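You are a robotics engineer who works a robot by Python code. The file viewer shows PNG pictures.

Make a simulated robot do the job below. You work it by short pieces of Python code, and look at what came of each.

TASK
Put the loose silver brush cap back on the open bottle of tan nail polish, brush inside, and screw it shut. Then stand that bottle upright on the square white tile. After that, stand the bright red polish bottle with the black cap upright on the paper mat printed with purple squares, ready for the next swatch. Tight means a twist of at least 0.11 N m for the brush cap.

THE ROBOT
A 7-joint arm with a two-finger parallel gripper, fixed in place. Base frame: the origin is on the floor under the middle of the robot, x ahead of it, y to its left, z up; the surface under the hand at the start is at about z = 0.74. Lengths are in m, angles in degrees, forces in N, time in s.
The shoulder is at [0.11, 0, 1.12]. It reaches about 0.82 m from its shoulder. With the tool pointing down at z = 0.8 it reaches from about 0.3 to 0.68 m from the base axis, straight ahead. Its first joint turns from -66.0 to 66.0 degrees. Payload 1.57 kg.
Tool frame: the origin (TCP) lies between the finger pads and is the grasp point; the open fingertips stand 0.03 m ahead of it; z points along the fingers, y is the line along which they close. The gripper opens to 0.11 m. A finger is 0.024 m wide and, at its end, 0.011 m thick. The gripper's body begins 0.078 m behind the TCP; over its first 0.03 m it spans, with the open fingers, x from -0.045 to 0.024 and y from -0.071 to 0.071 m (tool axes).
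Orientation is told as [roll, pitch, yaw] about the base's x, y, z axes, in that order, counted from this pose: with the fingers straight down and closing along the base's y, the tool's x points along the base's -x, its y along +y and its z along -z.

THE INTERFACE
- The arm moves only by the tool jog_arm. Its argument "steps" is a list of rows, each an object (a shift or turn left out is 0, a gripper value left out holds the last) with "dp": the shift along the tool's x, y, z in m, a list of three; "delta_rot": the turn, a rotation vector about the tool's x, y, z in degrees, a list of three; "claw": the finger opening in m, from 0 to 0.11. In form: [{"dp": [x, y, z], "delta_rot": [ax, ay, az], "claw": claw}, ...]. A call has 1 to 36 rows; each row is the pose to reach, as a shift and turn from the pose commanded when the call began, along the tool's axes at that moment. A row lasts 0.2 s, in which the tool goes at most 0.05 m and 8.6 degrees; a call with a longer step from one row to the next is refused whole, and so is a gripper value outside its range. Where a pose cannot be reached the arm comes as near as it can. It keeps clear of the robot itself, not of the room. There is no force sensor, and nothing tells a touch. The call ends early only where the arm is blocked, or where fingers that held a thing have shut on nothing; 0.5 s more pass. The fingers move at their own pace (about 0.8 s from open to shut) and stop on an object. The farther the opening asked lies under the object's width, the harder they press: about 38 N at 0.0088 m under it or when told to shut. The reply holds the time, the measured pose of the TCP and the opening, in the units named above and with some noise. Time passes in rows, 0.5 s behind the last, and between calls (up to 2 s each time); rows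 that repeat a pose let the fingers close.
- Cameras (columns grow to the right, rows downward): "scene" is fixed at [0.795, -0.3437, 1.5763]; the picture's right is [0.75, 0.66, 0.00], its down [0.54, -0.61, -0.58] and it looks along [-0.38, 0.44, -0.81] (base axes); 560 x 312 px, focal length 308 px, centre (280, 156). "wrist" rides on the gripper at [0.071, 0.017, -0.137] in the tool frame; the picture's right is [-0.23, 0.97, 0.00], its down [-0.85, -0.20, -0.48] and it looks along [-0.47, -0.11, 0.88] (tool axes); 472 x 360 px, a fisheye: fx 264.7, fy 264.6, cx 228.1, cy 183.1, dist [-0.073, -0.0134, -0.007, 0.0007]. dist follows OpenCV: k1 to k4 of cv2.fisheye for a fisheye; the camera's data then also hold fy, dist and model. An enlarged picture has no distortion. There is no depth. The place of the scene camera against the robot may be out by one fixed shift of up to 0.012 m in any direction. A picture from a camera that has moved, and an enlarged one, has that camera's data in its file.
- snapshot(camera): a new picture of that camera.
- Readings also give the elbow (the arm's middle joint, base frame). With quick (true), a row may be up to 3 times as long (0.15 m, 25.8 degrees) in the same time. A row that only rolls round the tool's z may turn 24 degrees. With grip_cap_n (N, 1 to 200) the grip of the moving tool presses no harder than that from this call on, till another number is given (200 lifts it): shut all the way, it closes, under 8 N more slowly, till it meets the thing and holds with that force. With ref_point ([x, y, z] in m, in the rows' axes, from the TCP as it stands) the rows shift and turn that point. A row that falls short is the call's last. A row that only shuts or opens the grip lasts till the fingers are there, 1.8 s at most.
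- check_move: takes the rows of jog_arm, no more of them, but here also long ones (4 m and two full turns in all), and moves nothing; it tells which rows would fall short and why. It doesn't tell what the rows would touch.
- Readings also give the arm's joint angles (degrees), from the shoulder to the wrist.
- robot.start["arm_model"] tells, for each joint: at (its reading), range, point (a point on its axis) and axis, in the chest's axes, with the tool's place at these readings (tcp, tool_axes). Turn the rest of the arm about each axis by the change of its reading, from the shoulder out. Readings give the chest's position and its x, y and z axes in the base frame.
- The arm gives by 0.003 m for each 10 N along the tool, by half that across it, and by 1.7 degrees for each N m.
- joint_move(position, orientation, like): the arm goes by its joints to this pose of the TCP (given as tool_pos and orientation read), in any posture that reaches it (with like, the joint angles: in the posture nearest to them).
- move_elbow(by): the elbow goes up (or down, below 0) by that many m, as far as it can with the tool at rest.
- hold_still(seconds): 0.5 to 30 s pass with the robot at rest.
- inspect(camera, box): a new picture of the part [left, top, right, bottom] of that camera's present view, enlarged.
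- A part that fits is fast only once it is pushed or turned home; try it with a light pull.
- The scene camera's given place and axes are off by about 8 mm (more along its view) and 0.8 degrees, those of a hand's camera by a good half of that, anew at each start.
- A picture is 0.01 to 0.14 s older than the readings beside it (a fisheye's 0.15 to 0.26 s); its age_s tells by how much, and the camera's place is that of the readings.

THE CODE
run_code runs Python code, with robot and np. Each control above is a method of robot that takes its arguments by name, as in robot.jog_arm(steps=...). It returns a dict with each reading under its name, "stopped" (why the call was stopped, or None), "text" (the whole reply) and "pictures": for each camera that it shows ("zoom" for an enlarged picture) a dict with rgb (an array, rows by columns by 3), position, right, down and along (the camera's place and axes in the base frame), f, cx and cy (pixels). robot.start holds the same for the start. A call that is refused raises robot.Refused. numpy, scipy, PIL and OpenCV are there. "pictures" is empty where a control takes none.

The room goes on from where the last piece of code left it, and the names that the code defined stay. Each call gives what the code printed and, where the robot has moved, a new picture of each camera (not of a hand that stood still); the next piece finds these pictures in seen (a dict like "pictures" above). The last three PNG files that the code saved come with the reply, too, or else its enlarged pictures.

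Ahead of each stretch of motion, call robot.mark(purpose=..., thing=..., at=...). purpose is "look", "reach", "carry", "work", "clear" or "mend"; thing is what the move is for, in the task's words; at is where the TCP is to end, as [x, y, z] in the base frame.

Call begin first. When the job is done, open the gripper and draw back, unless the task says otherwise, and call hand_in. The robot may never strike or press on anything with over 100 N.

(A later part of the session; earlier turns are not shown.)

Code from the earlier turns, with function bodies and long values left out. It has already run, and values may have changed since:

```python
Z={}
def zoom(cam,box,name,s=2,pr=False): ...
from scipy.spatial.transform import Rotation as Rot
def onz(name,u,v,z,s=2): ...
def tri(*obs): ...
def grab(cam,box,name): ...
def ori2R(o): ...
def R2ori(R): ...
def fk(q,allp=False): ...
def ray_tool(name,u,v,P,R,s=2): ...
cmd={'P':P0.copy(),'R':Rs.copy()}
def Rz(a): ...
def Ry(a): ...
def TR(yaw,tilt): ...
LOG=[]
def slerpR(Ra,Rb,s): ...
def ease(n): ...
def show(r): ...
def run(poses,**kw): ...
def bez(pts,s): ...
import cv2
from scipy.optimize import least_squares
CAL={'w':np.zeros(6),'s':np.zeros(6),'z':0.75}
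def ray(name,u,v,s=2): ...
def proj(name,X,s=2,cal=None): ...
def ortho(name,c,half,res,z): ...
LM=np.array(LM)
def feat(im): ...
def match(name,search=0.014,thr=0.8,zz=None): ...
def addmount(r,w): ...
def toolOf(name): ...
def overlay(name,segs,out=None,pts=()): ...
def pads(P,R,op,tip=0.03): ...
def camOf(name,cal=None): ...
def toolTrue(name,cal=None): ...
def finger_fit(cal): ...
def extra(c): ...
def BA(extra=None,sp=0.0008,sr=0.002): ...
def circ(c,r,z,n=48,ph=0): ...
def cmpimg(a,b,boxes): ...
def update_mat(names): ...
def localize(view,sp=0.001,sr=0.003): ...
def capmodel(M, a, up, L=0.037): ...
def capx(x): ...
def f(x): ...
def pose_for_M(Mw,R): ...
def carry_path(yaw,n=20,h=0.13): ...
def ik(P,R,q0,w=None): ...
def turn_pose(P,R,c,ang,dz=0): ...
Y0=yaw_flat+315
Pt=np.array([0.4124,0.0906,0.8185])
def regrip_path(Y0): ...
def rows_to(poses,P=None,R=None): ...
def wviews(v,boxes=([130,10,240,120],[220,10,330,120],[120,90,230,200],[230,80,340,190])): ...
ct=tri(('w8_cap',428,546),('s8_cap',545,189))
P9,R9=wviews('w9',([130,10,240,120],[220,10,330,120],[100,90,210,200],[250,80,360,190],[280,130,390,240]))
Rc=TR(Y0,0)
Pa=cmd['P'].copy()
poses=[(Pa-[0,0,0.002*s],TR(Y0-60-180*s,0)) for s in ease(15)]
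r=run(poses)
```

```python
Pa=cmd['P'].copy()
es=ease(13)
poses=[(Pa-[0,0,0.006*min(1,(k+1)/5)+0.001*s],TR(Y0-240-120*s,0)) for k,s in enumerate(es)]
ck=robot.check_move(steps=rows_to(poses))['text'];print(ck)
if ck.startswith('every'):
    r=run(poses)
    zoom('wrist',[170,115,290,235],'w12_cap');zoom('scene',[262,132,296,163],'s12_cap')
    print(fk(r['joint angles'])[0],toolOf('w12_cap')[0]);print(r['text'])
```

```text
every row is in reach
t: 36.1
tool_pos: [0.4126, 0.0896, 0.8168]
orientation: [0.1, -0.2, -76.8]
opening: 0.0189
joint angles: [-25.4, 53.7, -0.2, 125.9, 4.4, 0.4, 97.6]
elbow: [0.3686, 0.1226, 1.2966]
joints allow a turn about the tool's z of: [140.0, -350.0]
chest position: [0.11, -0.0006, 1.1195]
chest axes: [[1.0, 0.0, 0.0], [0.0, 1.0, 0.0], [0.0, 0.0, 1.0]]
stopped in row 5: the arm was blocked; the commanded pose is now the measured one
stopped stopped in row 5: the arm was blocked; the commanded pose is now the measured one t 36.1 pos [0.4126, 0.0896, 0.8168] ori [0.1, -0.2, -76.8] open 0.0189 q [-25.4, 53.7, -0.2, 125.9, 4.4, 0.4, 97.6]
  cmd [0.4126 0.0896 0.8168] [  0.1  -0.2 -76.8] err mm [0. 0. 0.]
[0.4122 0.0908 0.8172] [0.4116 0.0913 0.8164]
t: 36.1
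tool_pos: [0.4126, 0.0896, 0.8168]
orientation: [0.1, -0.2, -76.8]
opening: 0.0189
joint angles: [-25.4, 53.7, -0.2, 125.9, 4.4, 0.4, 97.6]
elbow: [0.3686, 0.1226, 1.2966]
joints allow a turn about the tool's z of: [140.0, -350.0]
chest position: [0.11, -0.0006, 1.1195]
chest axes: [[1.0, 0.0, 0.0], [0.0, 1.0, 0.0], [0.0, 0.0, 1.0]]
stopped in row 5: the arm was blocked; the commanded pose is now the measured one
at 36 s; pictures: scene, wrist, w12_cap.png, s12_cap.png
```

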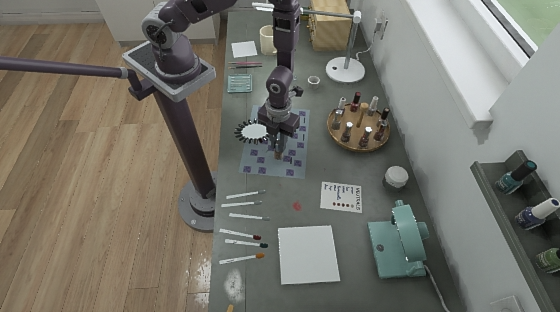

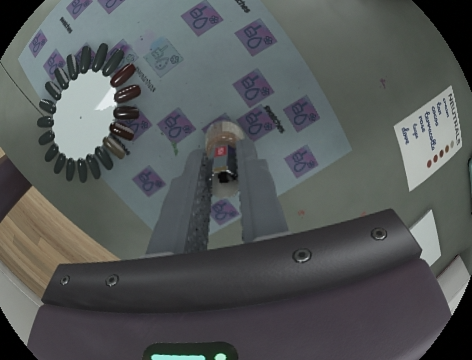

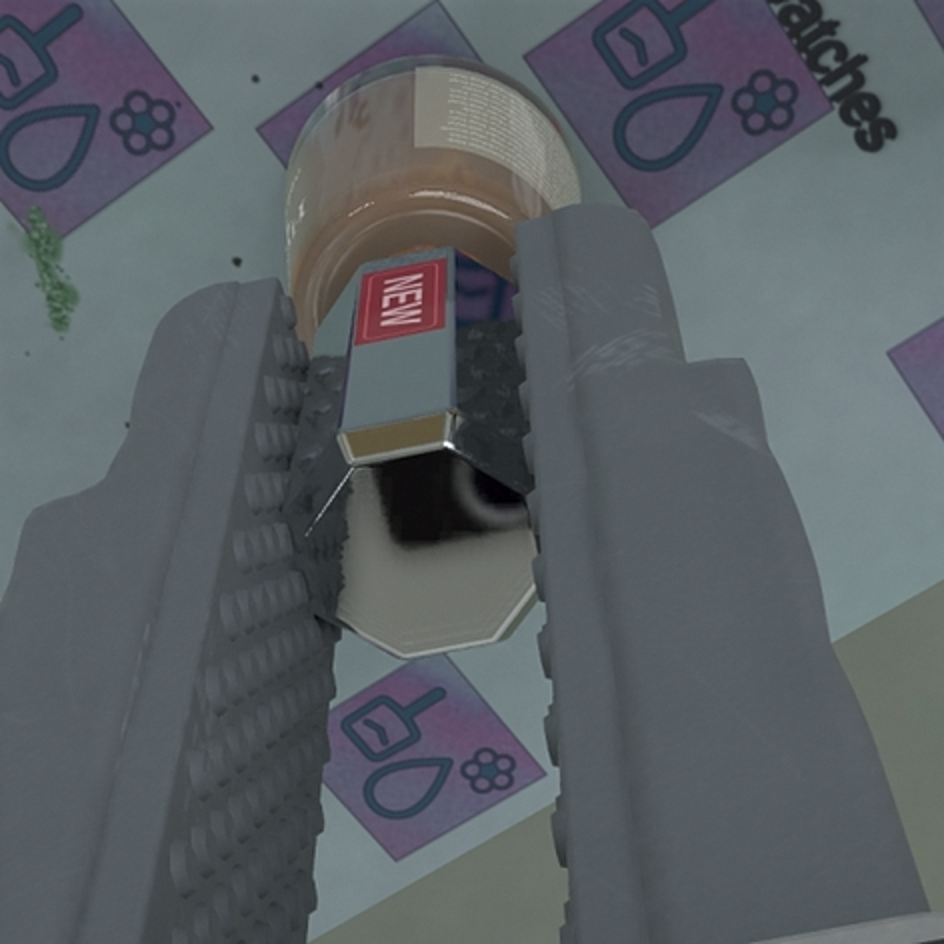

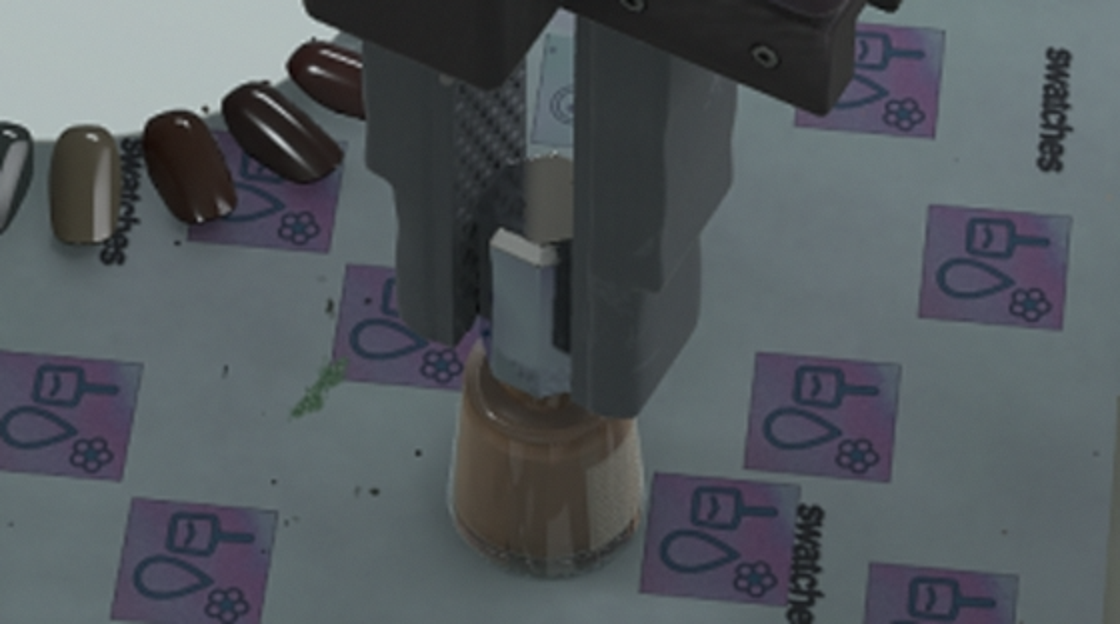

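```python
cmd['P']=np.array([0.4123,0.0904,0.8170]);cmd['R']=Rot.from_matrix([ori2R(r['orientation']),fk(r['joint angles'])[1],toolOf('w12_cap')[1]]).mean().as_matrix();print(R2ori(cmd['R']))
Pa=cmd['P'].copy();Ya=R2ori(cmd['R'])[2]
poses=[(Pa-[0,0,z],TR(Ya,0)) for z in(0.003,0.006,0.0085,0.01)]+[(Pa-[0,0,0.01+0.0005*s],TR(Ya-90*s,0)) for s in ease(10)]
ck=robot.check_move(steps=rows_to(poses))['text'];print(ck)
if ck.startswith('every'):
    r=run(poses)
    zoom('wrist',[170,115,290,235],'w13_cap');zoom('scene',[262,132,296,163],'s13_cap')
    print(fk(r['joint angles'])[0],toolOf('w13_cap')[0]);print(r['text'])
```

```text
[  0.021   -0.1754 -76.7528]
every row is in reach
stopped None t 39.4 pos [0.4125, 0.0907, 0.8159] ori [0.2, 0.4, -166.6] open 0.0189 q [-29.5, 55.4, -9.7, 118.0, 49.4, 10.3, 141.5]
  cmd [0.4123 0.0904 0.8065] [   0.        0.     -166.7528] err mm [0.2 0.3 9.4]
[0.4129 0.0902 0.8159] [0.4137 0.0914 0.8164]
t: 39.4
tool_pos: [0.4125, 0.0907, 0.8159]
orientation: [0.2, 0.4, -166.6]
opening: 0.0189
joint angles: [-29.5, 55.4, -9.7, 118.0, 49.4, 10.3, 141.5]
elbow: [0.3674, 0.1413, 1.2898]
joints allow a turn about the tool's z of: [50.0, -360.0]
chest position: [0.1097, -0.0007, 1.1195]
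chest axes: [[1.0, 0.0, 0.0003], [0.0, 1.0, 0.0001], [-0.0003, -0.0001, 1.0]]
at 39 s; pictures: scene, wrist, w13_cap.png, s13_cap.png
```

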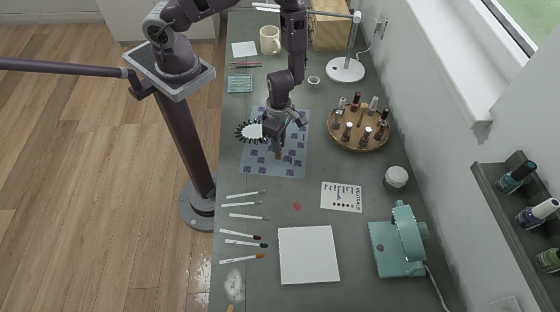

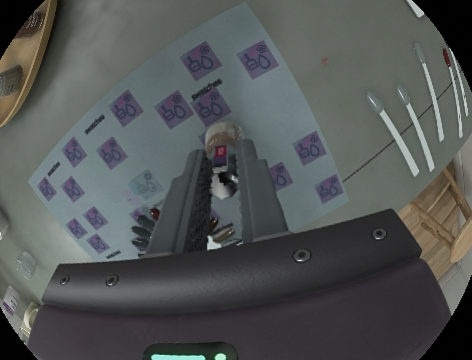

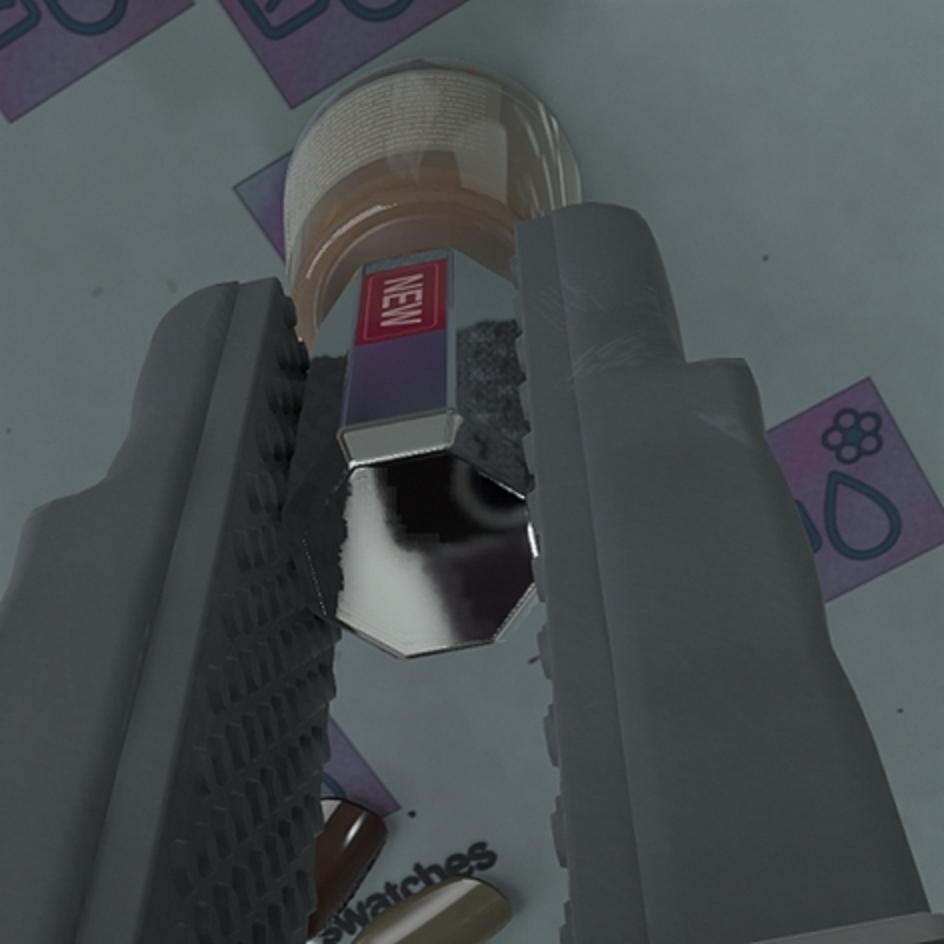

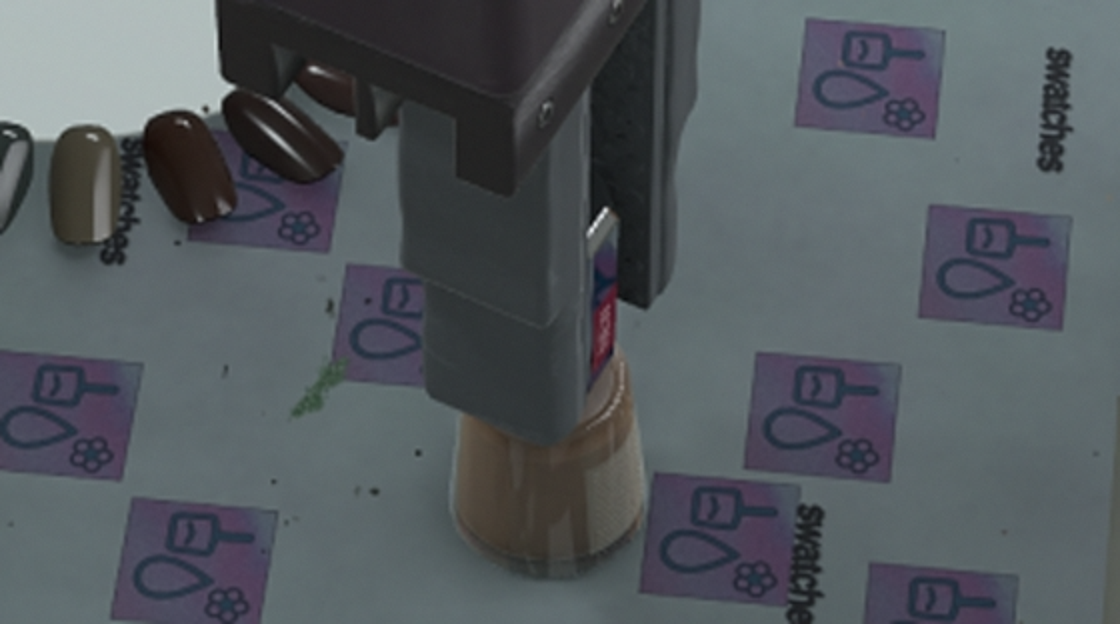

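```python
Pa=cmd['P'].copy();Ya=R2ori(cmd['R'])[2]
poses=[(Pa-[0,0,0.0009*s],TR(Ya-45*s,0)) for s in ease(7)]
ck=robot.check_move(steps=rows_to(poses))['text'];print(ck)
if ck.startswith('every'):
    r=run(poses)
    zoom('wrist',[170,115,290,235],'w14_cap');zoom('scene',[262,132,296,163],'s14_cap')
    print(fk(r['joint angles'])[0],toolOf('w14_cap')[0]);print(r['text'])
```

```text
every row is in reach
stopped None t 41.1 pos [0.4125, 0.0892, 0.815] ori [-0.1, 0.0, 148.1] open 0.0189 q [-37.6, 58.6, -24.5, 115.5, 69.3, 22.4, 168.3]
  cmd [0.4123 0.0904 0.8056] [  0.       0.     148.2472] err mm [ 0.2 -1.2  9.4]
[0.4135 0.0901 0.8156] [0.4135 0.0907 0.8145]
t: 41.1
tool_pos: [0.4125, 0.0892, 0.815]
orientation: [-0.1, 0.0, 148.1]
opening: 0.0189
joint angles: [-37.6, 58.6, -24.5, 115.5, 69.3, 22.4, 168.3]
elbow: [0.3542, 0.1759, 1.2749]
joints allow a turn about the tool's z of: [10.0, -360.0]
chest position: [0.1097, -0.0007, 1.1195]
chest axes: [[1.0, 0.0, 0.0003], [0.0, 1.0, 0.0001], [-0.0003, -0.0001, 1.0]]
at 41 s; pictures: scene, wrist, w14_cap.png, s14_cap.png
```

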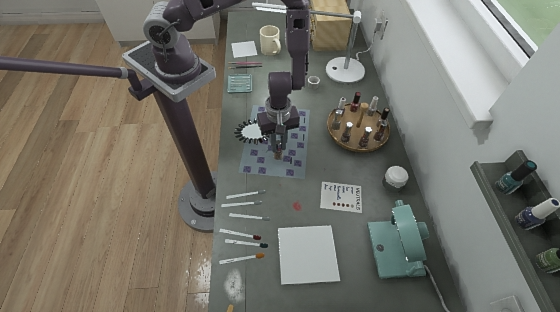

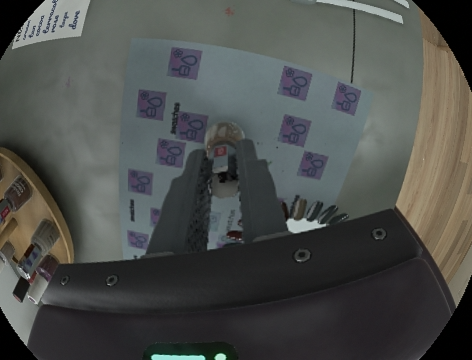

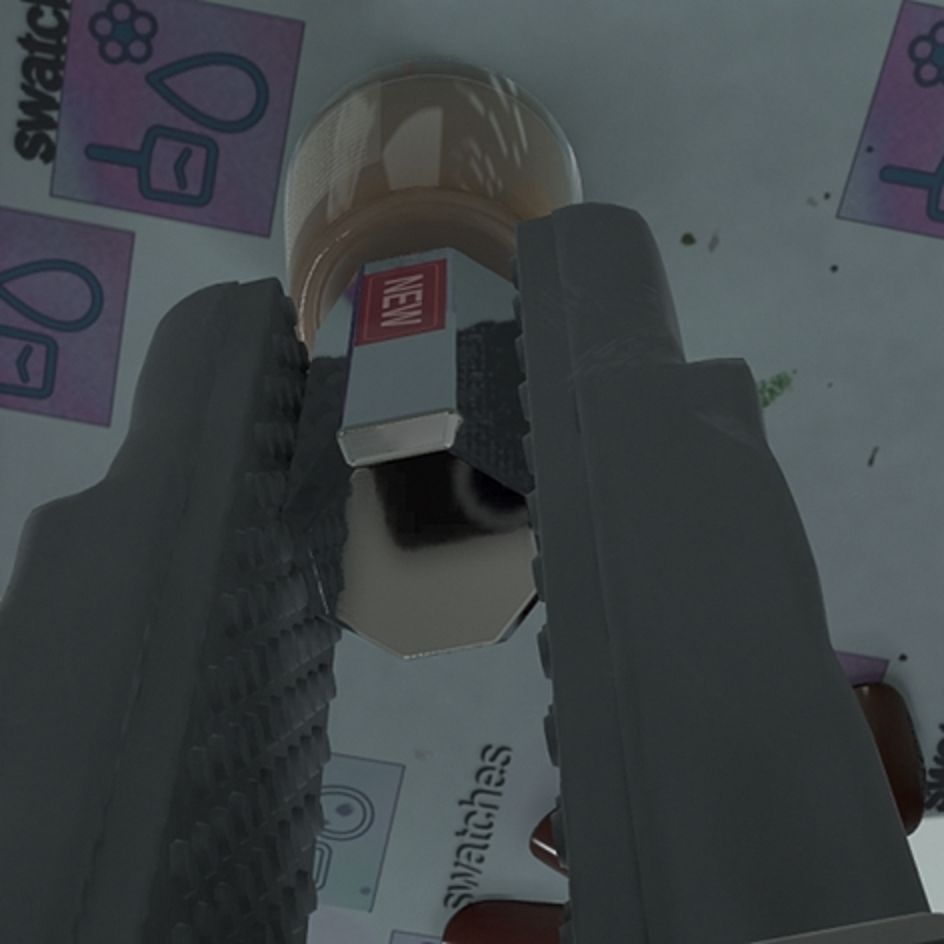

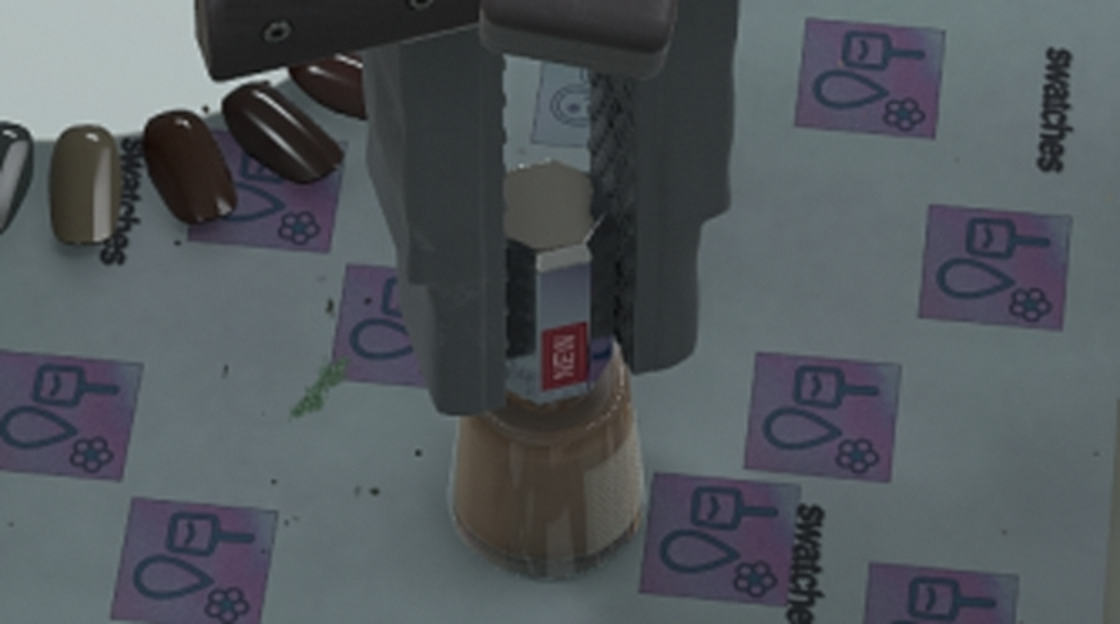

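```python
Pa=cmd['P'].copy();Ya=R2ori(cmd['R'])[2]-360
Pb=np.array([0.4126,0.0903,0.8157])
poses=[(Pa+(Pb-Pa)*s,TR(Ya,0)) for s in(0.4,0.8,1)]+[(Pb,TR(Ya,0),0.034)]+[(Pb,TR(Ya+225*s,0)) for s in ease(13)]
ck=robot.check_move(steps=rows_to(poses))['text'];print(ck)
if ck.startswith('every'):
    robot.mark(purpose='work',thing='screw the silver brush cap shut (second stroke)',at=Pb.tolist())
    r=run(poses)
    zoom('wrist',[170,115,290,235],'w15_cap');zoom('scene',[262,132,296,163],'s15_cap')
    print(fk(r['joint angles'])[0],toolOf('w15_cap')[0]);print(r['text'])
```

```text
every row is in reach
stopped None t 45.2 pos [0.4144, 0.0895, 0.8159] ori [0.1, 0.1, 13.3] open 0.034 q [-25.2, 53.9, -0.8, 129.2, -13.4, -3.2, 24.8]
  cmd [0.4126 0.0903 0.8157] [ 0.      0.     13.2472] err mm [ 1.8 -0.8  0.2]
[0.4126 0.0893 0.8147] [0.4127 0.0904 0.8146]
t: 45.2
tool_pos: [0.4144, 0.0895, 0.8159]
orientation: [0.1, 0.1, 13.3]
opening: 0.034
joint angles: [-25.2, 53.9, -0.8, 129.2, -13.4, -3.2, 24.8]
elbow: [0.3696, 0.1211, 1.2943]
joints allow a turn about the tool's z of: [230.0, -260.0]
chest position: [0.11, -0.0006, 1.1195]
chest axes: [[1.0, 0.0, 0.0], [0.0, 1.0, 0.0], [0.0, 0.0, 1.0]]
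at 45 s; pictures: scene, wrist, w15_cap.png, s15_cap.png
```

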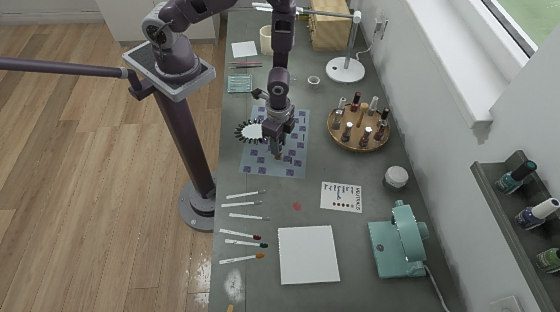

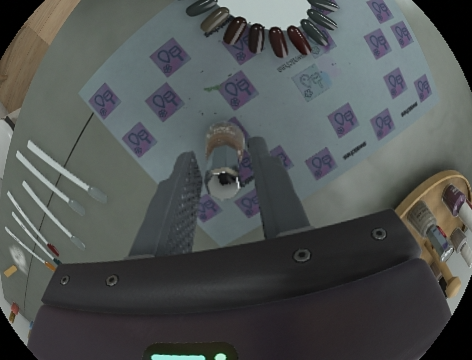

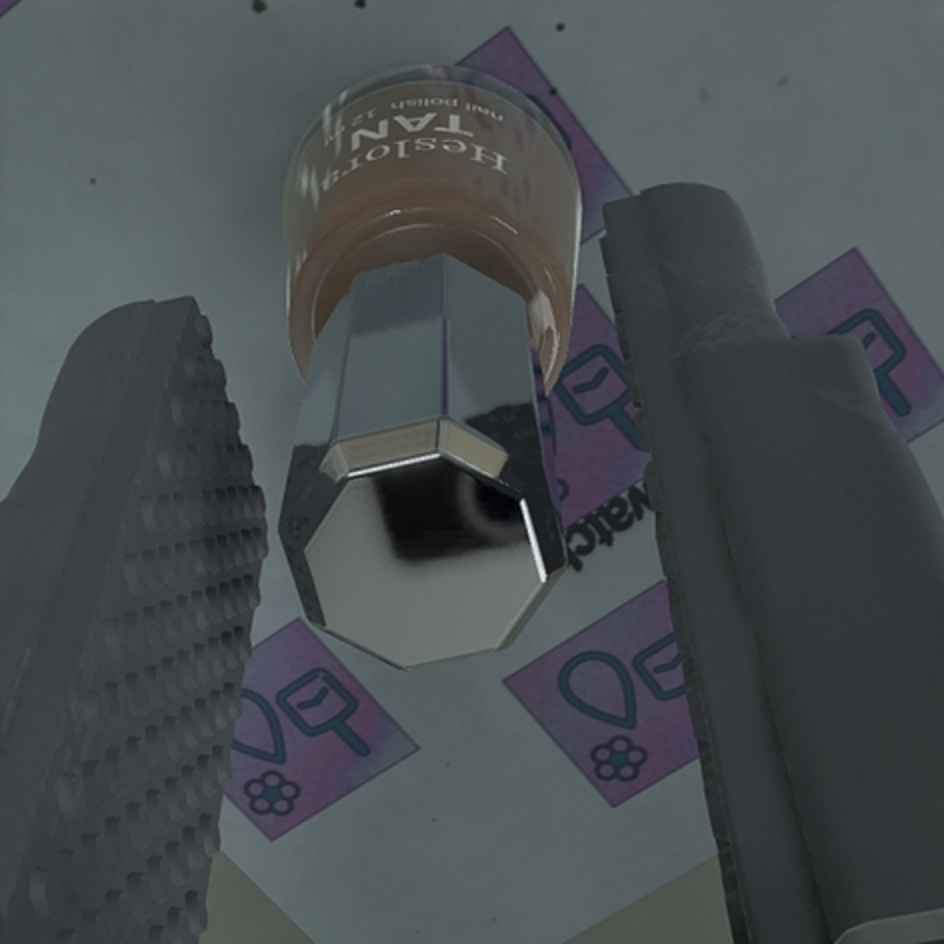

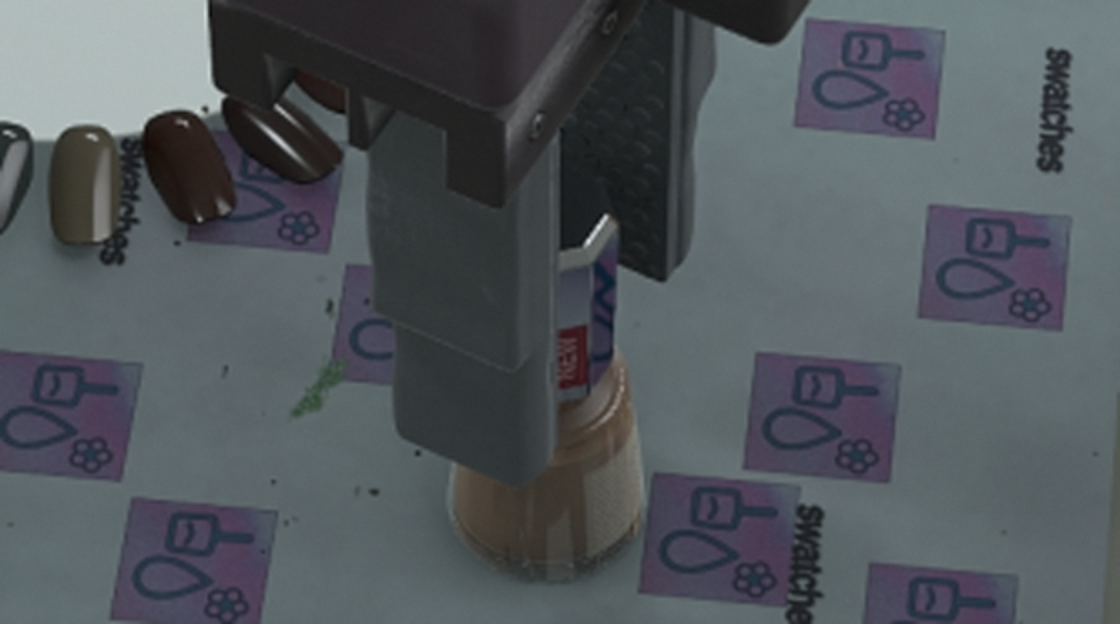

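```python
Ya=R2ori(cmd['R'])[2];Pb=cmd['P'].copy()
poses=[(Pb,TR(Ya,0),0.0)]+[(Pb-[0,0,z],TR(Ya,0)) for z in(0.003,0.006,0.0085,0.0102)]+[(Pb-[0,0,0.0102+0.0005*s],TR(Ya-60*s,0)) for s in ease(8)]
r=run(poses)
zoom('wrist',[170,115,290,235],'w16_cap');zoom('scene',[262,132,296,163],'s16_cap')
print(fk(r['joint angles'])[0],toolOf('w16_cap')[0]);print(r['text'])
```

```text
stopped None t 48.5 pos [0.4141, 0.092, 0.8144] ori [0.2, 0.0, -46.3] open 0.019 q [-25.4, 54.5, -0.9, 122.9, 16.7, 2.6, 54.5]
  cmd [0.4126 0.0903 0.805 ] [  0.       0.     -46.7528] err mm [1.5 1.7 9.4]
[0.4144 0.0913 0.8143] [0.4154 0.0917 0.8134]
t: 48.5
tool_pos: [0.4141, 0.092, 0.8144]
orientation: [0.2, 0.0, -46.3]
opening: 0.019
joint angles: [-25.4, 54.5, -0.9, 122.9, 16.7, 2.6, 54.5]
elbow: [0.3708, 0.1226, 1.2917]
joints allow a turn about the tool's z of: [170.0, -320.0]
chest position: [0.1097, -0.0007, 1.1195]
chest axes: [[1.0, 0.0, 0.0003], [0.0, 1.0, 0.0001], [-0.0003, -0.0001, 1.0]]
at 49 s; pictures: scene, wrist, w16_cap.png, s16_cap.png
```

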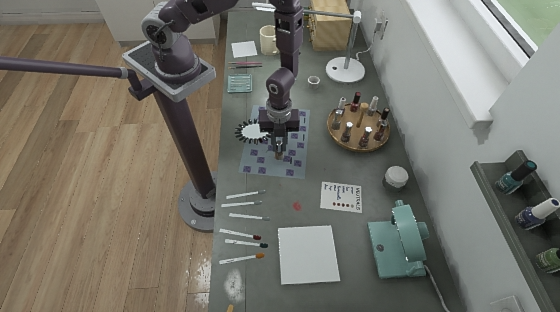

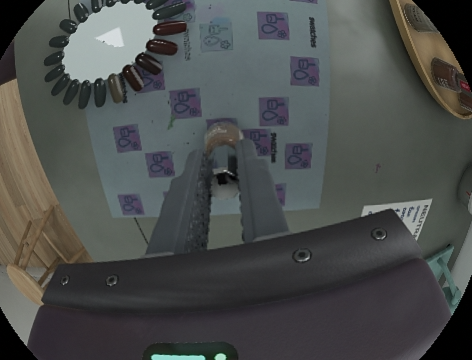

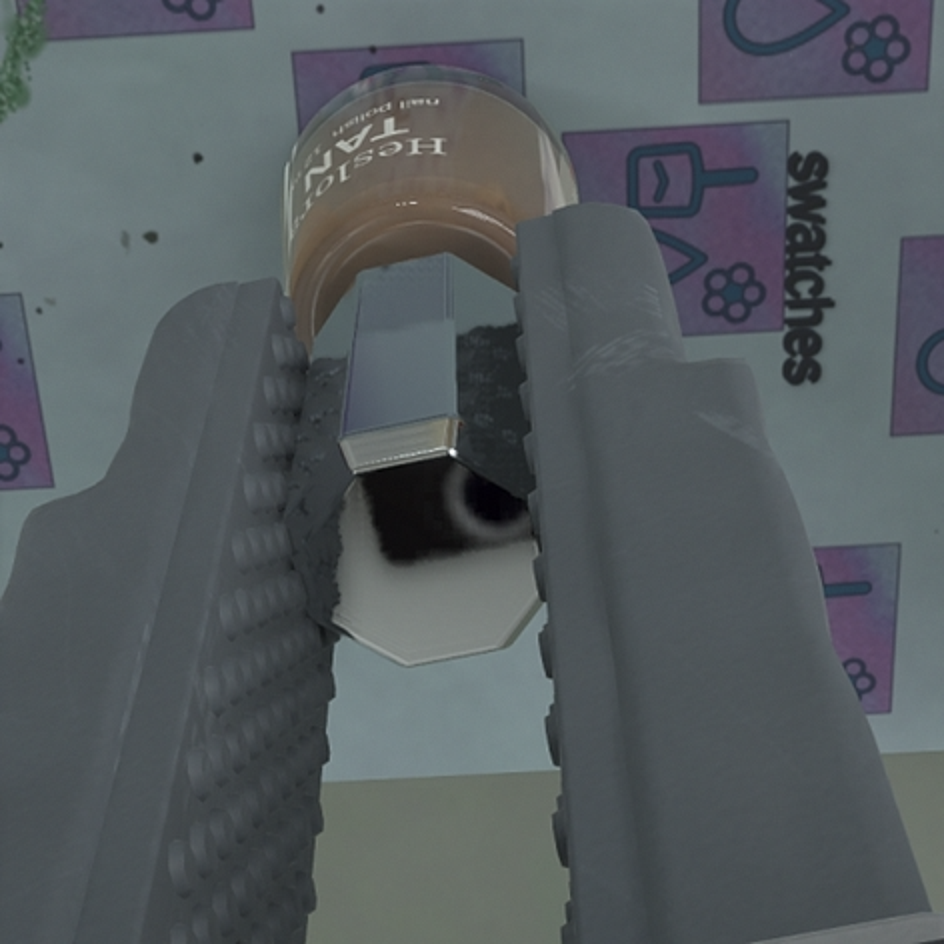

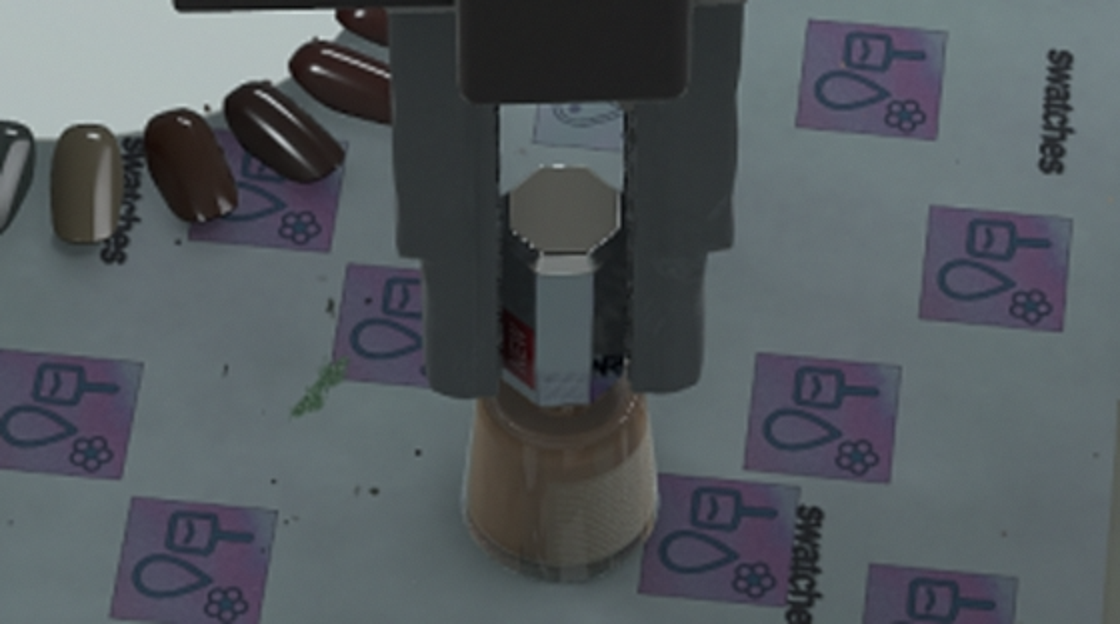

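```python
rh=robot.hold_still(seconds=0.5);show(rh);print(fk(rh['joint angles'])[0],R2ori(fk(rh['joint angles'])[1]))
grab('scene',[236,140,311,182],'s17_1');match('s17_1',0.006,0.9);T=update_mat(['s17_1'])
BX=([105,80,215,190],[235,35,345,145],[240,90,350,200],[90,130,200,240])
P17,R17=wviews('w17',BX)
zoom('wrist',[170,115,290,235],'w17_cap');zoom('scene',[262,132,296,163],'s17_cap')
for rr in LOG[-9:]: print(rr['orientation'],R2ori(fk(rr['joint angles'])[1]),fk(rr['joint angles'])[0])
```

```text
stopped None t 49.1 pos [0.4141, 0.0919, 0.8144] ori [0.2, 0.0, -46.8] open 0.019 q [-25.3, 54.5, -0.8, 122.9, 16.9, 2.5, 54.7]
[0.4145 0.0915 0.8142] [  0.2181   0.004  -46.743 ]
s17_1 [(8, 0.98), (9, 0.97), (10, 0.98), (11, 0.94), (13, 0.97), (14, 0.97), (15, 0.96)]
mat turn -0.2571969767945576 shift [-0.0607 -0.1608] rms 0.04325286939536885
w17_0 [(12, 0.99), (13, 0.97)]
w17_1 [(8, 0.97), (9, 0.97)]
w17_2 [(9, 0.97), (10, 0.98)]
w17_3 [(13, 0.97), (15, 0.96)]
w17 corr [ 0.3688  0.5501  1.3518  1.4581 -0.575   0.177 ] rms px 0.15716959496218919 
 tool [0.4161 0.0911 0.8123] [  0.1975   0.0717 -46.7039] minus cmd [3.501  0.7688 7.3333]
[0.3, 0.0, -74.6] [  0.2667   0.0232 -74.7029] [0.4117 0.0896 0.8196]
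[0.1, -0.2, -166.7] [   0.1666   -0.1934 -166.7593] [0.4124 0.0898 0.8198]
[-0.3, 0.1, 133.0] [ -0.1905   0.135  132.9062] [0.4124 0.0889 0.8184]
[0.1, 0.0, -47.0] [  0.0365  -0.0108 -47.1251] [0.4123 0.0902 0.8169]
[0.1, -0.2, -76.8] [  0.0246  -0.1306 -76.7144] [0.4122 0.0908 0.8172]
[0.2, 0.4, -166.6] [   0.1273    0.261  -166.4461] [0.4129 0.0902 0.8159]
[-0.1, 0.0, 148.1] [ -0.1285  -0.0949 148.2004] [0.4135 0.0901 0.8156]
[0.1, 0.1, 13.3] [ 0.0931  0.0069 13.3126] [0.4126 0.0893 0.8147]
[0.2, 0.0, -46.3] [  0.1061  -0.0238 -46.3011] [0.4144 0.0913 0.8143]
at 49 s; pictures: scene, wrist, w17_cap.png, s17_cap.png
```

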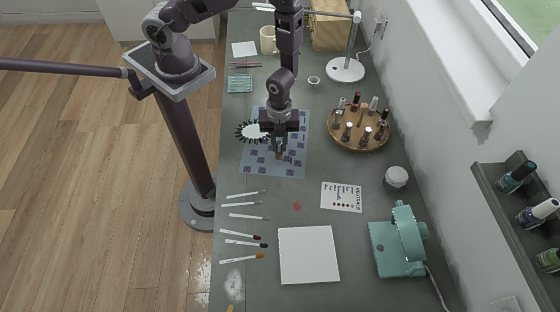

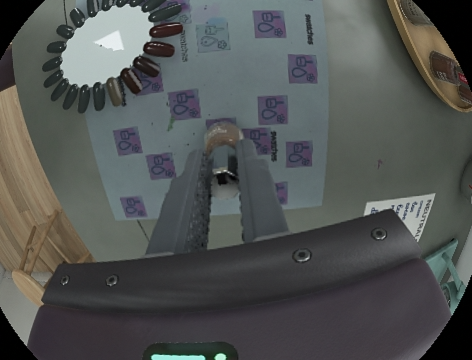

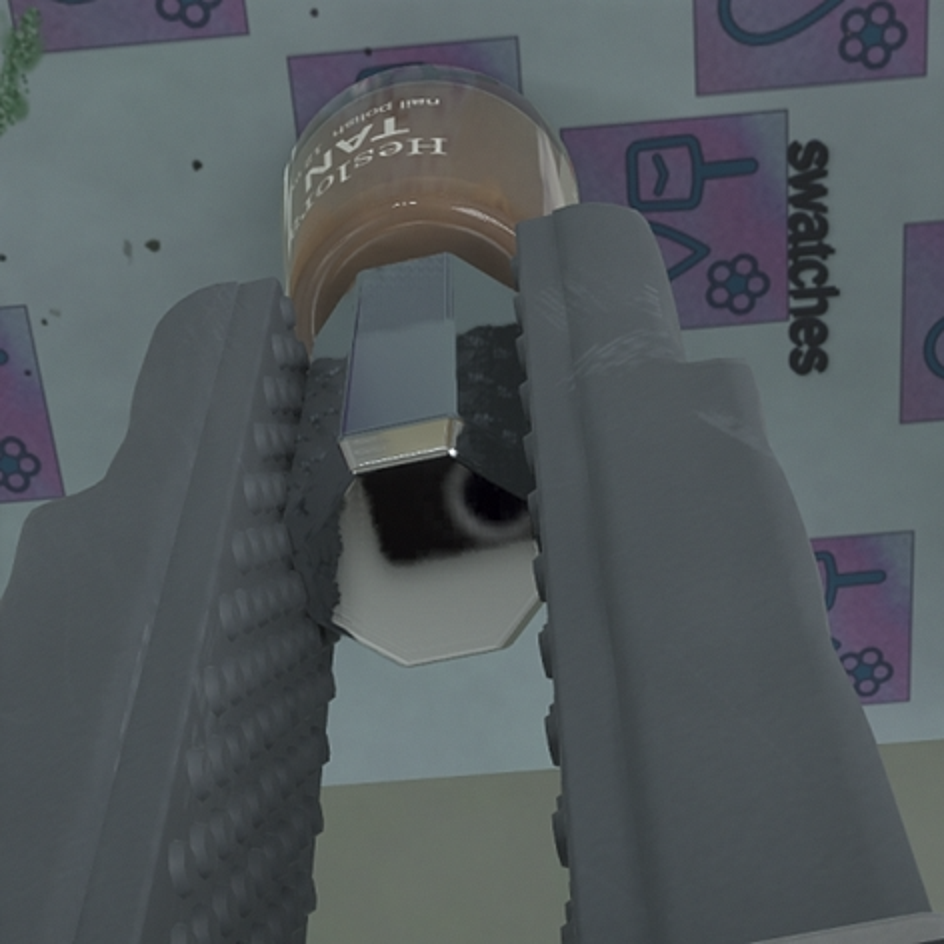

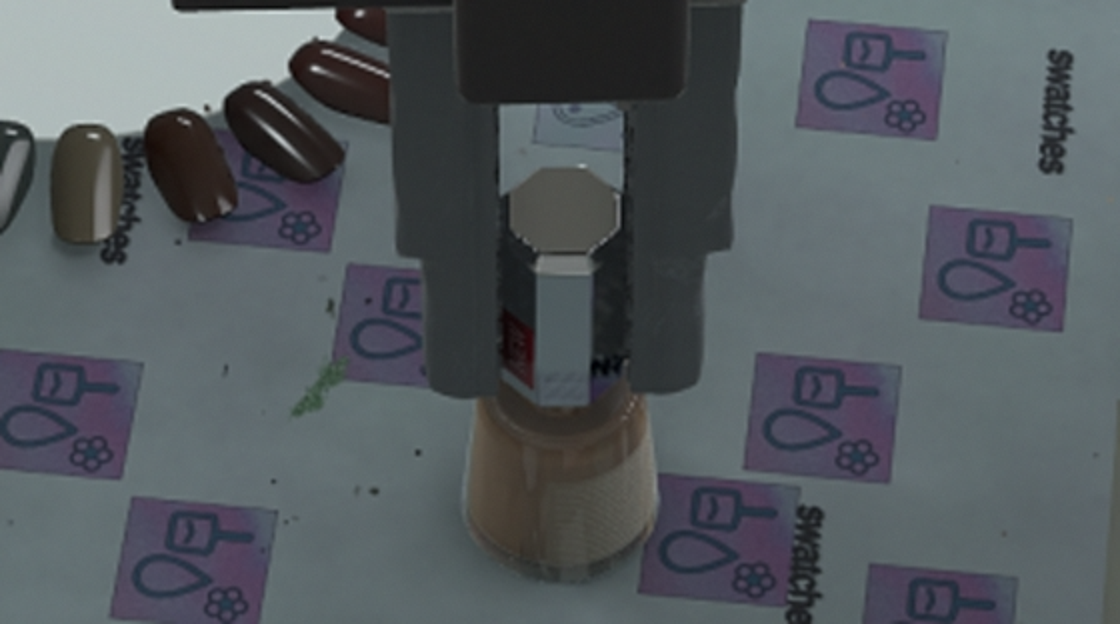

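```python
tile=np.array([onz('s_bot',*uv,0.747) for uv in [(340,268),(565,256),(603,490),(355,507)]]);print(tile,tile.mean(0))
Ya=R2ori(cmd['R'])[2];Pa=cmd['P'].copy()
robot.mark(purpose='carry',thing='closed tan polish bottle to the white tile',at=[0.66,-0.08,0.822])
poses=[(Pa+[0,0,z],TR(Ya,0)) for z in(0.004,0.009,0.014,0.018,0.0198,0.02)]
r=run(poses)
P18,R18=wviews('w18',BX)
print('spring back mm',(P18-P17)*1000,'deg',R2ori(R18)-R2ori(R17),fk(r['joint angles'])[0],R2ori(fk(r['joint angles'])[1]))
zoom('wrist',[170,115,290,235],'w18_cap');zoom('scene',[262,132,296,163],'s18_cap');zoom('scene',[268,215,352,295],'s18_tile');
```

```text
[[ 0.5795 -0.0972  0.747 ]
 [ 0.6858  0.0083  0.747 ]
 [ 0.7903 -0.0971  0.747 ]
 [ 0.6854 -0.2029  0.747 ]] [ 0.6853 -0.0972  0.747 ]
stopped None t 50.5 pos [0.4138, 0.0893, 0.8254] ori [-0.1, -0.1, -46.8] open 0.0189 q [-25.8, 52.7, -1.5, 123.5, 16.9, 4.1, 54.7]
  cmd [0.4126 0.0903 0.825 ] [  0.       0.     -46.7528] err mm [ 1.2 -1.   0.4]
w18_0 [(12, 0.98), (13, 0.97)]
w18_1 [(8, 0.97), (9, 0.97)]
w18_2 [(9, 0.97), (10, 0.97)]
w18_3 [(13, 0.96), (15, 0.95)]
w18 corr [ 1.5857  0.4507  3.0533  0.7    -0.5645  2.117 ] rms px 0.14764324325414718 
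 tool [0.4156 0.0896 0.8207] [ -0.061    0.0808 -46.8505] minus cmd [ 2.9799 -0.7499 -4.349 ]
spring back mm [-0.5211 -1.5188  8.3176] deg [-0.2585  0.009  -0.1466] [0.4131 0.0903 0.8243] [ -0.1142   0.033  -46.6668]
at 50 s; pictures: scene, wrist, w18_cap.png, s18_cap.png, s18_tile.png
```

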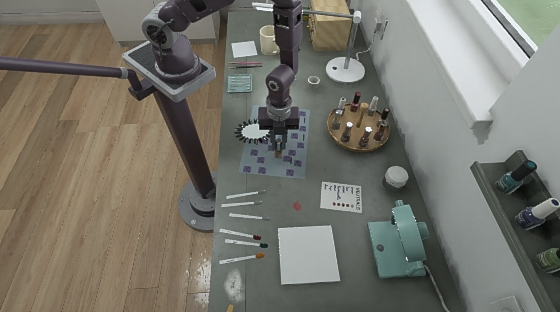

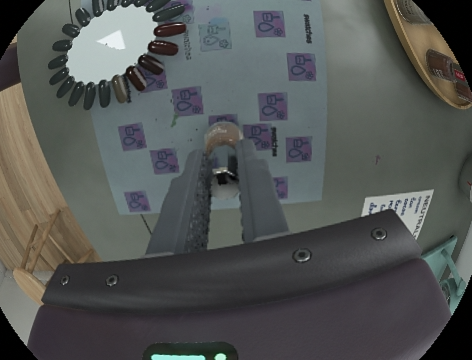

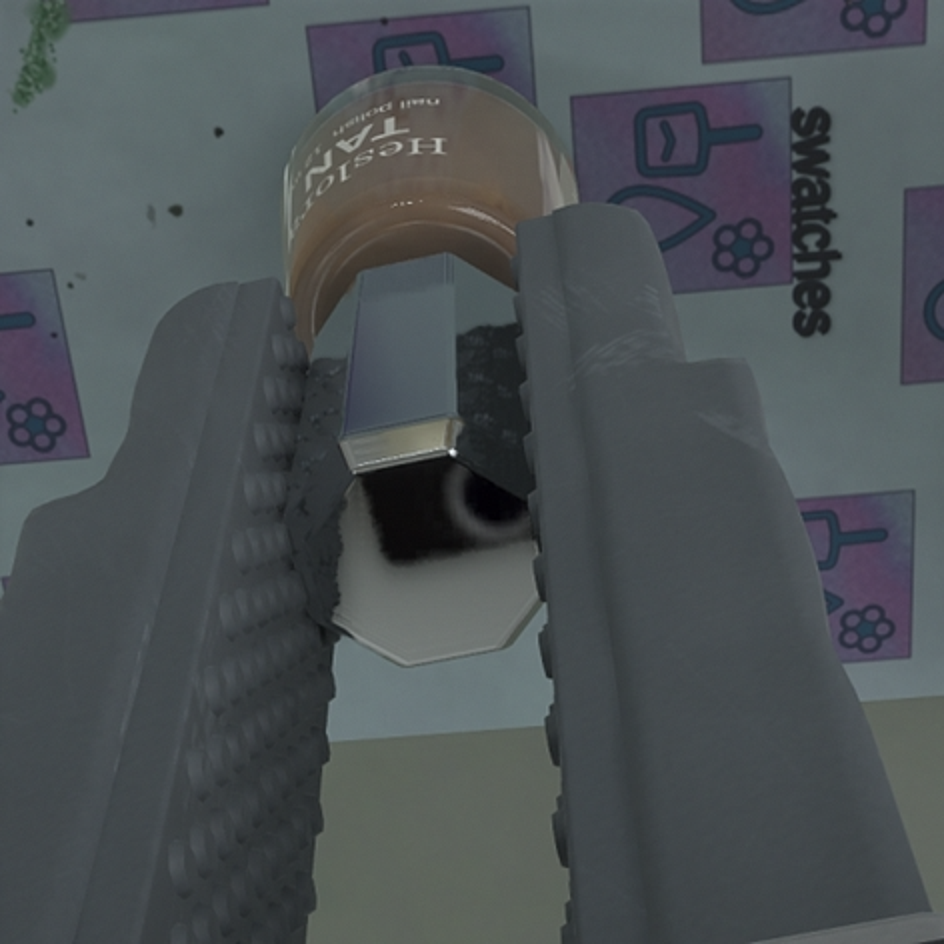

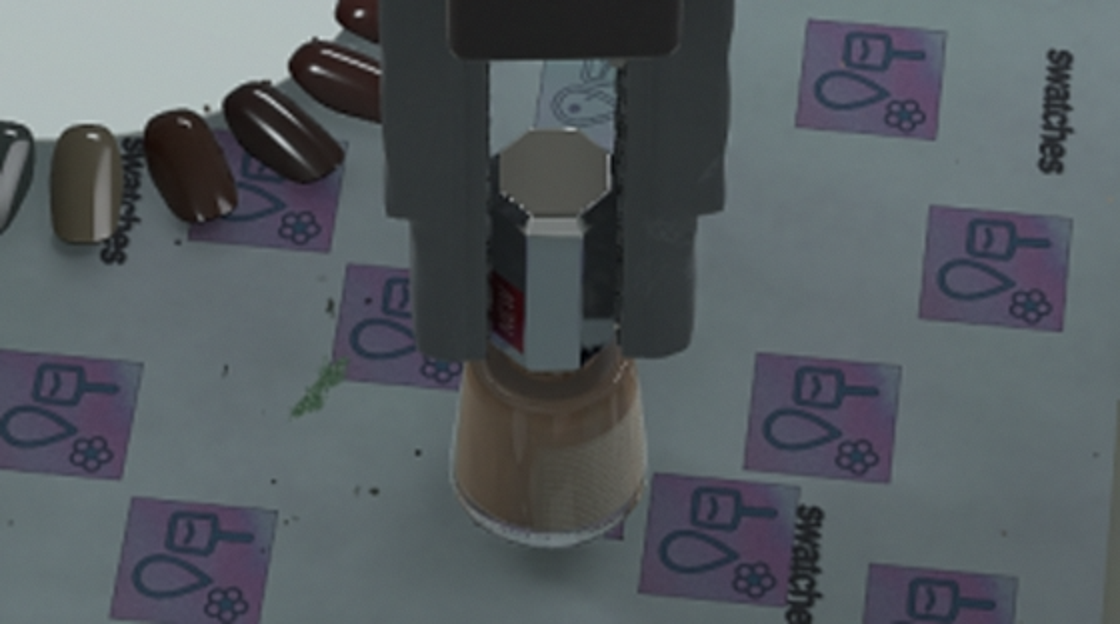

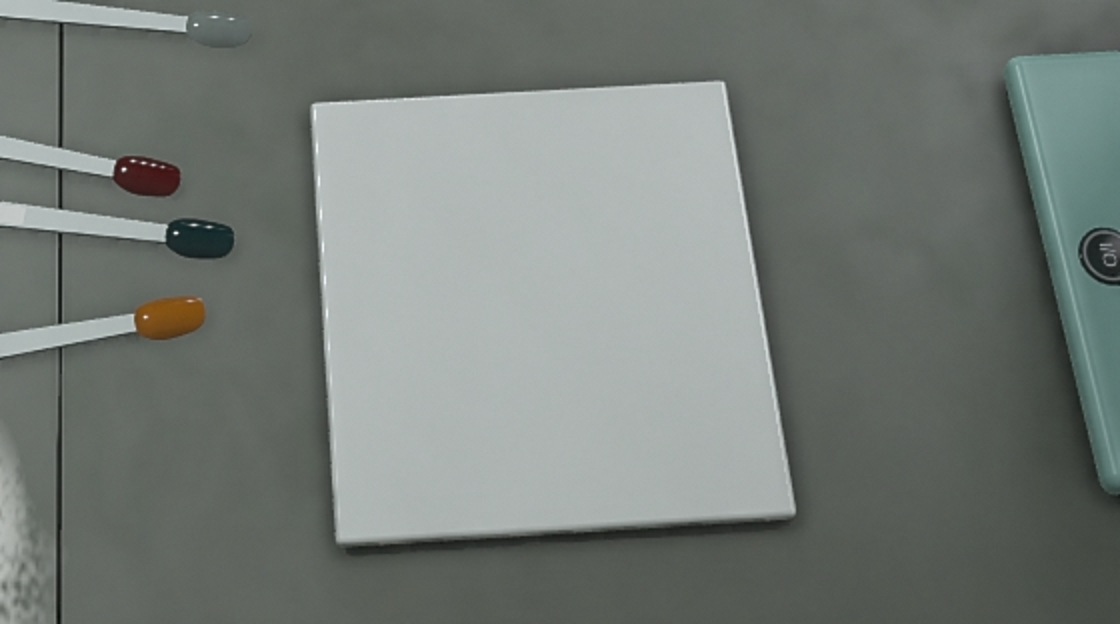

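```python
def planar(a,b,c,half=0.05):
    # rigid in-plane motion between the mat as seen in picture a and in picture b (each with its own camera data)
    A,oa=ortho(a,c,half,0.0002,CAL['z']);Bb,ob=ortho(b,c,half,0.0002,CAL['z'])
    sift=cv2.SIFT_create(contrastThreshold=0.01)
    ka,da=sift.detectAndCompute(A[...,1].copy(),oa.astype(np.uint8));kb,db=sift.detectAndCompute(Bb[...,1].copy(),ob.astype(np.uint8))
    return A,Bb,ka,da,kb,db
ends={'w10':(132.7908,7.2),'w11':(-47.2092,7.1),'w13':(-166.7528,5.8),'w14':(148.2472,4.5),'w16':(-46.7528,5.0),'w17':(-46.7528,0),'w18':(-46.7528,0)}
LMn=LM.copy()
for v,(yc,st) in ends.items():
    n=v+'_cap';print(v,'age',Z[n]['age_s'],'cam-data yaw lag',R2ori(toolOf(n)[1])[2]-yc,'step',st)
    match(n,0.006,0.85)
for i,rr in enumerate(LOG[-8:]): print(rr['t'],rr['orientation'],R2ori(fk(rr['joint angles'])[1]))
# pivot of the last bit of slip
pa=[(320,8),(373,49),(197,157),(152,237),(562,132),(789,121),(784,331),(893,713),(53,487),(700,102),(253,29),(901,238)]
A=cv2.cvtColor(Z['w16_cap']['rgb'],cv2.COLOR_RGB2GRAY);Bq=cv2.cvtColor(Z['w17_cap']['rgb'],cv2.COLOR_RGB2GRAY)
p0=np.float32(pa)/2;p1,st,_=cv2.calcOpticalFlowPyrLK(A,Bq,p0,None,winSize=(13,13),maxLevel=2)
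X0=np.array([onz('w17_cap',*p,CAL['z'],1)[:2] for p in p0]);X1=np.array([onz('w17_cap',*p,CAL['z'],1)[:2] for p in p1])
s=least_squares(lambda x:(((X0-x[:2])@Rz(x[2])[:2,:2].T+x[:2]-X1)*1e4).ravel(),[*P17[:2],1.],loss='soft_l1')
print('pivot rel. TCP mm',(s.x[:2]-P17[:2])*1000,'angle',s.x[2],np.abs(s.fun).mean())
```

```text
w10 age 0.237 cam-data yaw lag 0.07651868064186829 step 7.2
w10_cap []
w11 age 0.248 cam-data yaw lag 0.05774765325860898 step 7.1
w11_cap []
w13 age 0.246 cam-data yaw lag 0.32770118219718825 step 5.8
w13_cap []
w14 age 0.235 cam-data yaw lag -0.11306110076876053 step 4.5
w14_cap []
w16 age 0.225 cam-data yaw lag 0.17669310017595308 step 5.0
w16_cap []
w17 age 0.237 cam-data yaw lag 0.07313834443066725 step 0
w17_cap []
w18 age 0.248 cam-data yaw lag 0.024186072154918747 step 0
w18_cap []
31.1 [-0.3, 0.1, 133.0] [ -0.1905   0.135  132.9062]
34.6 [0.1, 0.0, -47.0] [  0.0365  -0.0108 -47.1251]
36.1 [0.1, -0.2, -76.8] [  0.0246  -0.1306 -76.7144]
39.4 [0.2, 0.4, -166.6] [   0.1273    0.261  -166.4461]
41.1 [-0.1, 0.0, 148.1] [ -0.1285  -0.0949 148.2004]
45.2 [0.1, 0.1, 13.3] [ 0.0931  0.0069 13.3126]
48.5 [0.2, 0.0, -46.3] [  0.1061  -0.0238 -46.3011]
50.5 [-0.1, -0.1, -46.8] [ -0.1142   0.033  -46.6668]
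pivot rel. TCP mm [-0.5486  1.2582] angle 1.7432666877876821 1.014890559036232
at 50 s; pictures: none, as the robot has not moved
```

```python
Ya=R2ori(cmd['R'])[2];Pa=cmd['P'].copy()
ok=None
for x in(0.675,0.665,0.655,0.645):
    Pe=np.array([x,-0.095,0.840])
    poses=[(bez([Pa,Pa+[0.01,-0.01,0.05],Pe+[-0.04,0.03,0.035],Pe],s),TR(Ya,0)) for s in 0.2*np.arange(1,15)/14+0.8*(3*(np.arange(1,15)/14)**2-2*(np.arange(1,15)/14)**3)]
    ck=robot.check_move(steps=rows_to(poses+[(Pe-[0,0,0.022],TR(Ya,0)),(Pe+[0.008,0,-0.022],TR(Ya,0))]))['text'];print(x,ck)
    if ck.startswith('every'): ok=x;break
if ok:
    robot.mark(purpose='carry',thing='closed tan polish bottle to the white tile',at=[ok,-0.095,0.822])
    r=run(poses)
```

```text
0.675 every row is in reach
stopped None t 53.6 pos [0.6739, -0.0946, 0.837] ori [-0.1, -0.1, -46.8] open 0.0189 q [7.1, 80.4, 9.0, 34.3, -9.8, 65.9, 45.3]
  cmd [ 0.675 -0.095  0.84 ] [  0.       0.     -46.7528] err mm [-1.1  0.4 -3. ]
at 54 s; pictures: scene, wrist
```

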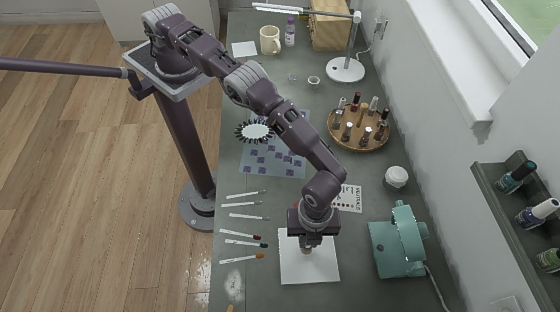

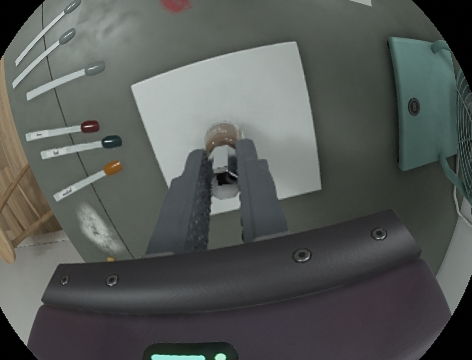

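```python
zoom('wrist',[120,20,340,240],'w19_t');zoom('scene',[275,235,343,288],'s19_t');zoom('scene',[318,268,346,288],'s19_e',pr=True)
print(fk(r['joint angles'])[0],toolOf('w19_t')[0])
```

```text
s19_e (312, 560, 3) {'position': array([ 0.795 , -0.3437,  1.5763]), 'right': array([0.7509, 0.6604, 0.    ]), 'down': array([ 0.5368, -0.6104, -0.5825]), 'along': array([-0.3847,  0.4374, -0.8128]), 'f': 4806.3, 'cx': -531.2, 'cy': -1747.2, 'age_s': 0.061}
[ 0.6749 -0.0948  0.8369] [ 0.6742 -0.0933  0.8375]
at 54 s; pictures: w19_t.png, s19_t.png, s19_e.png
```

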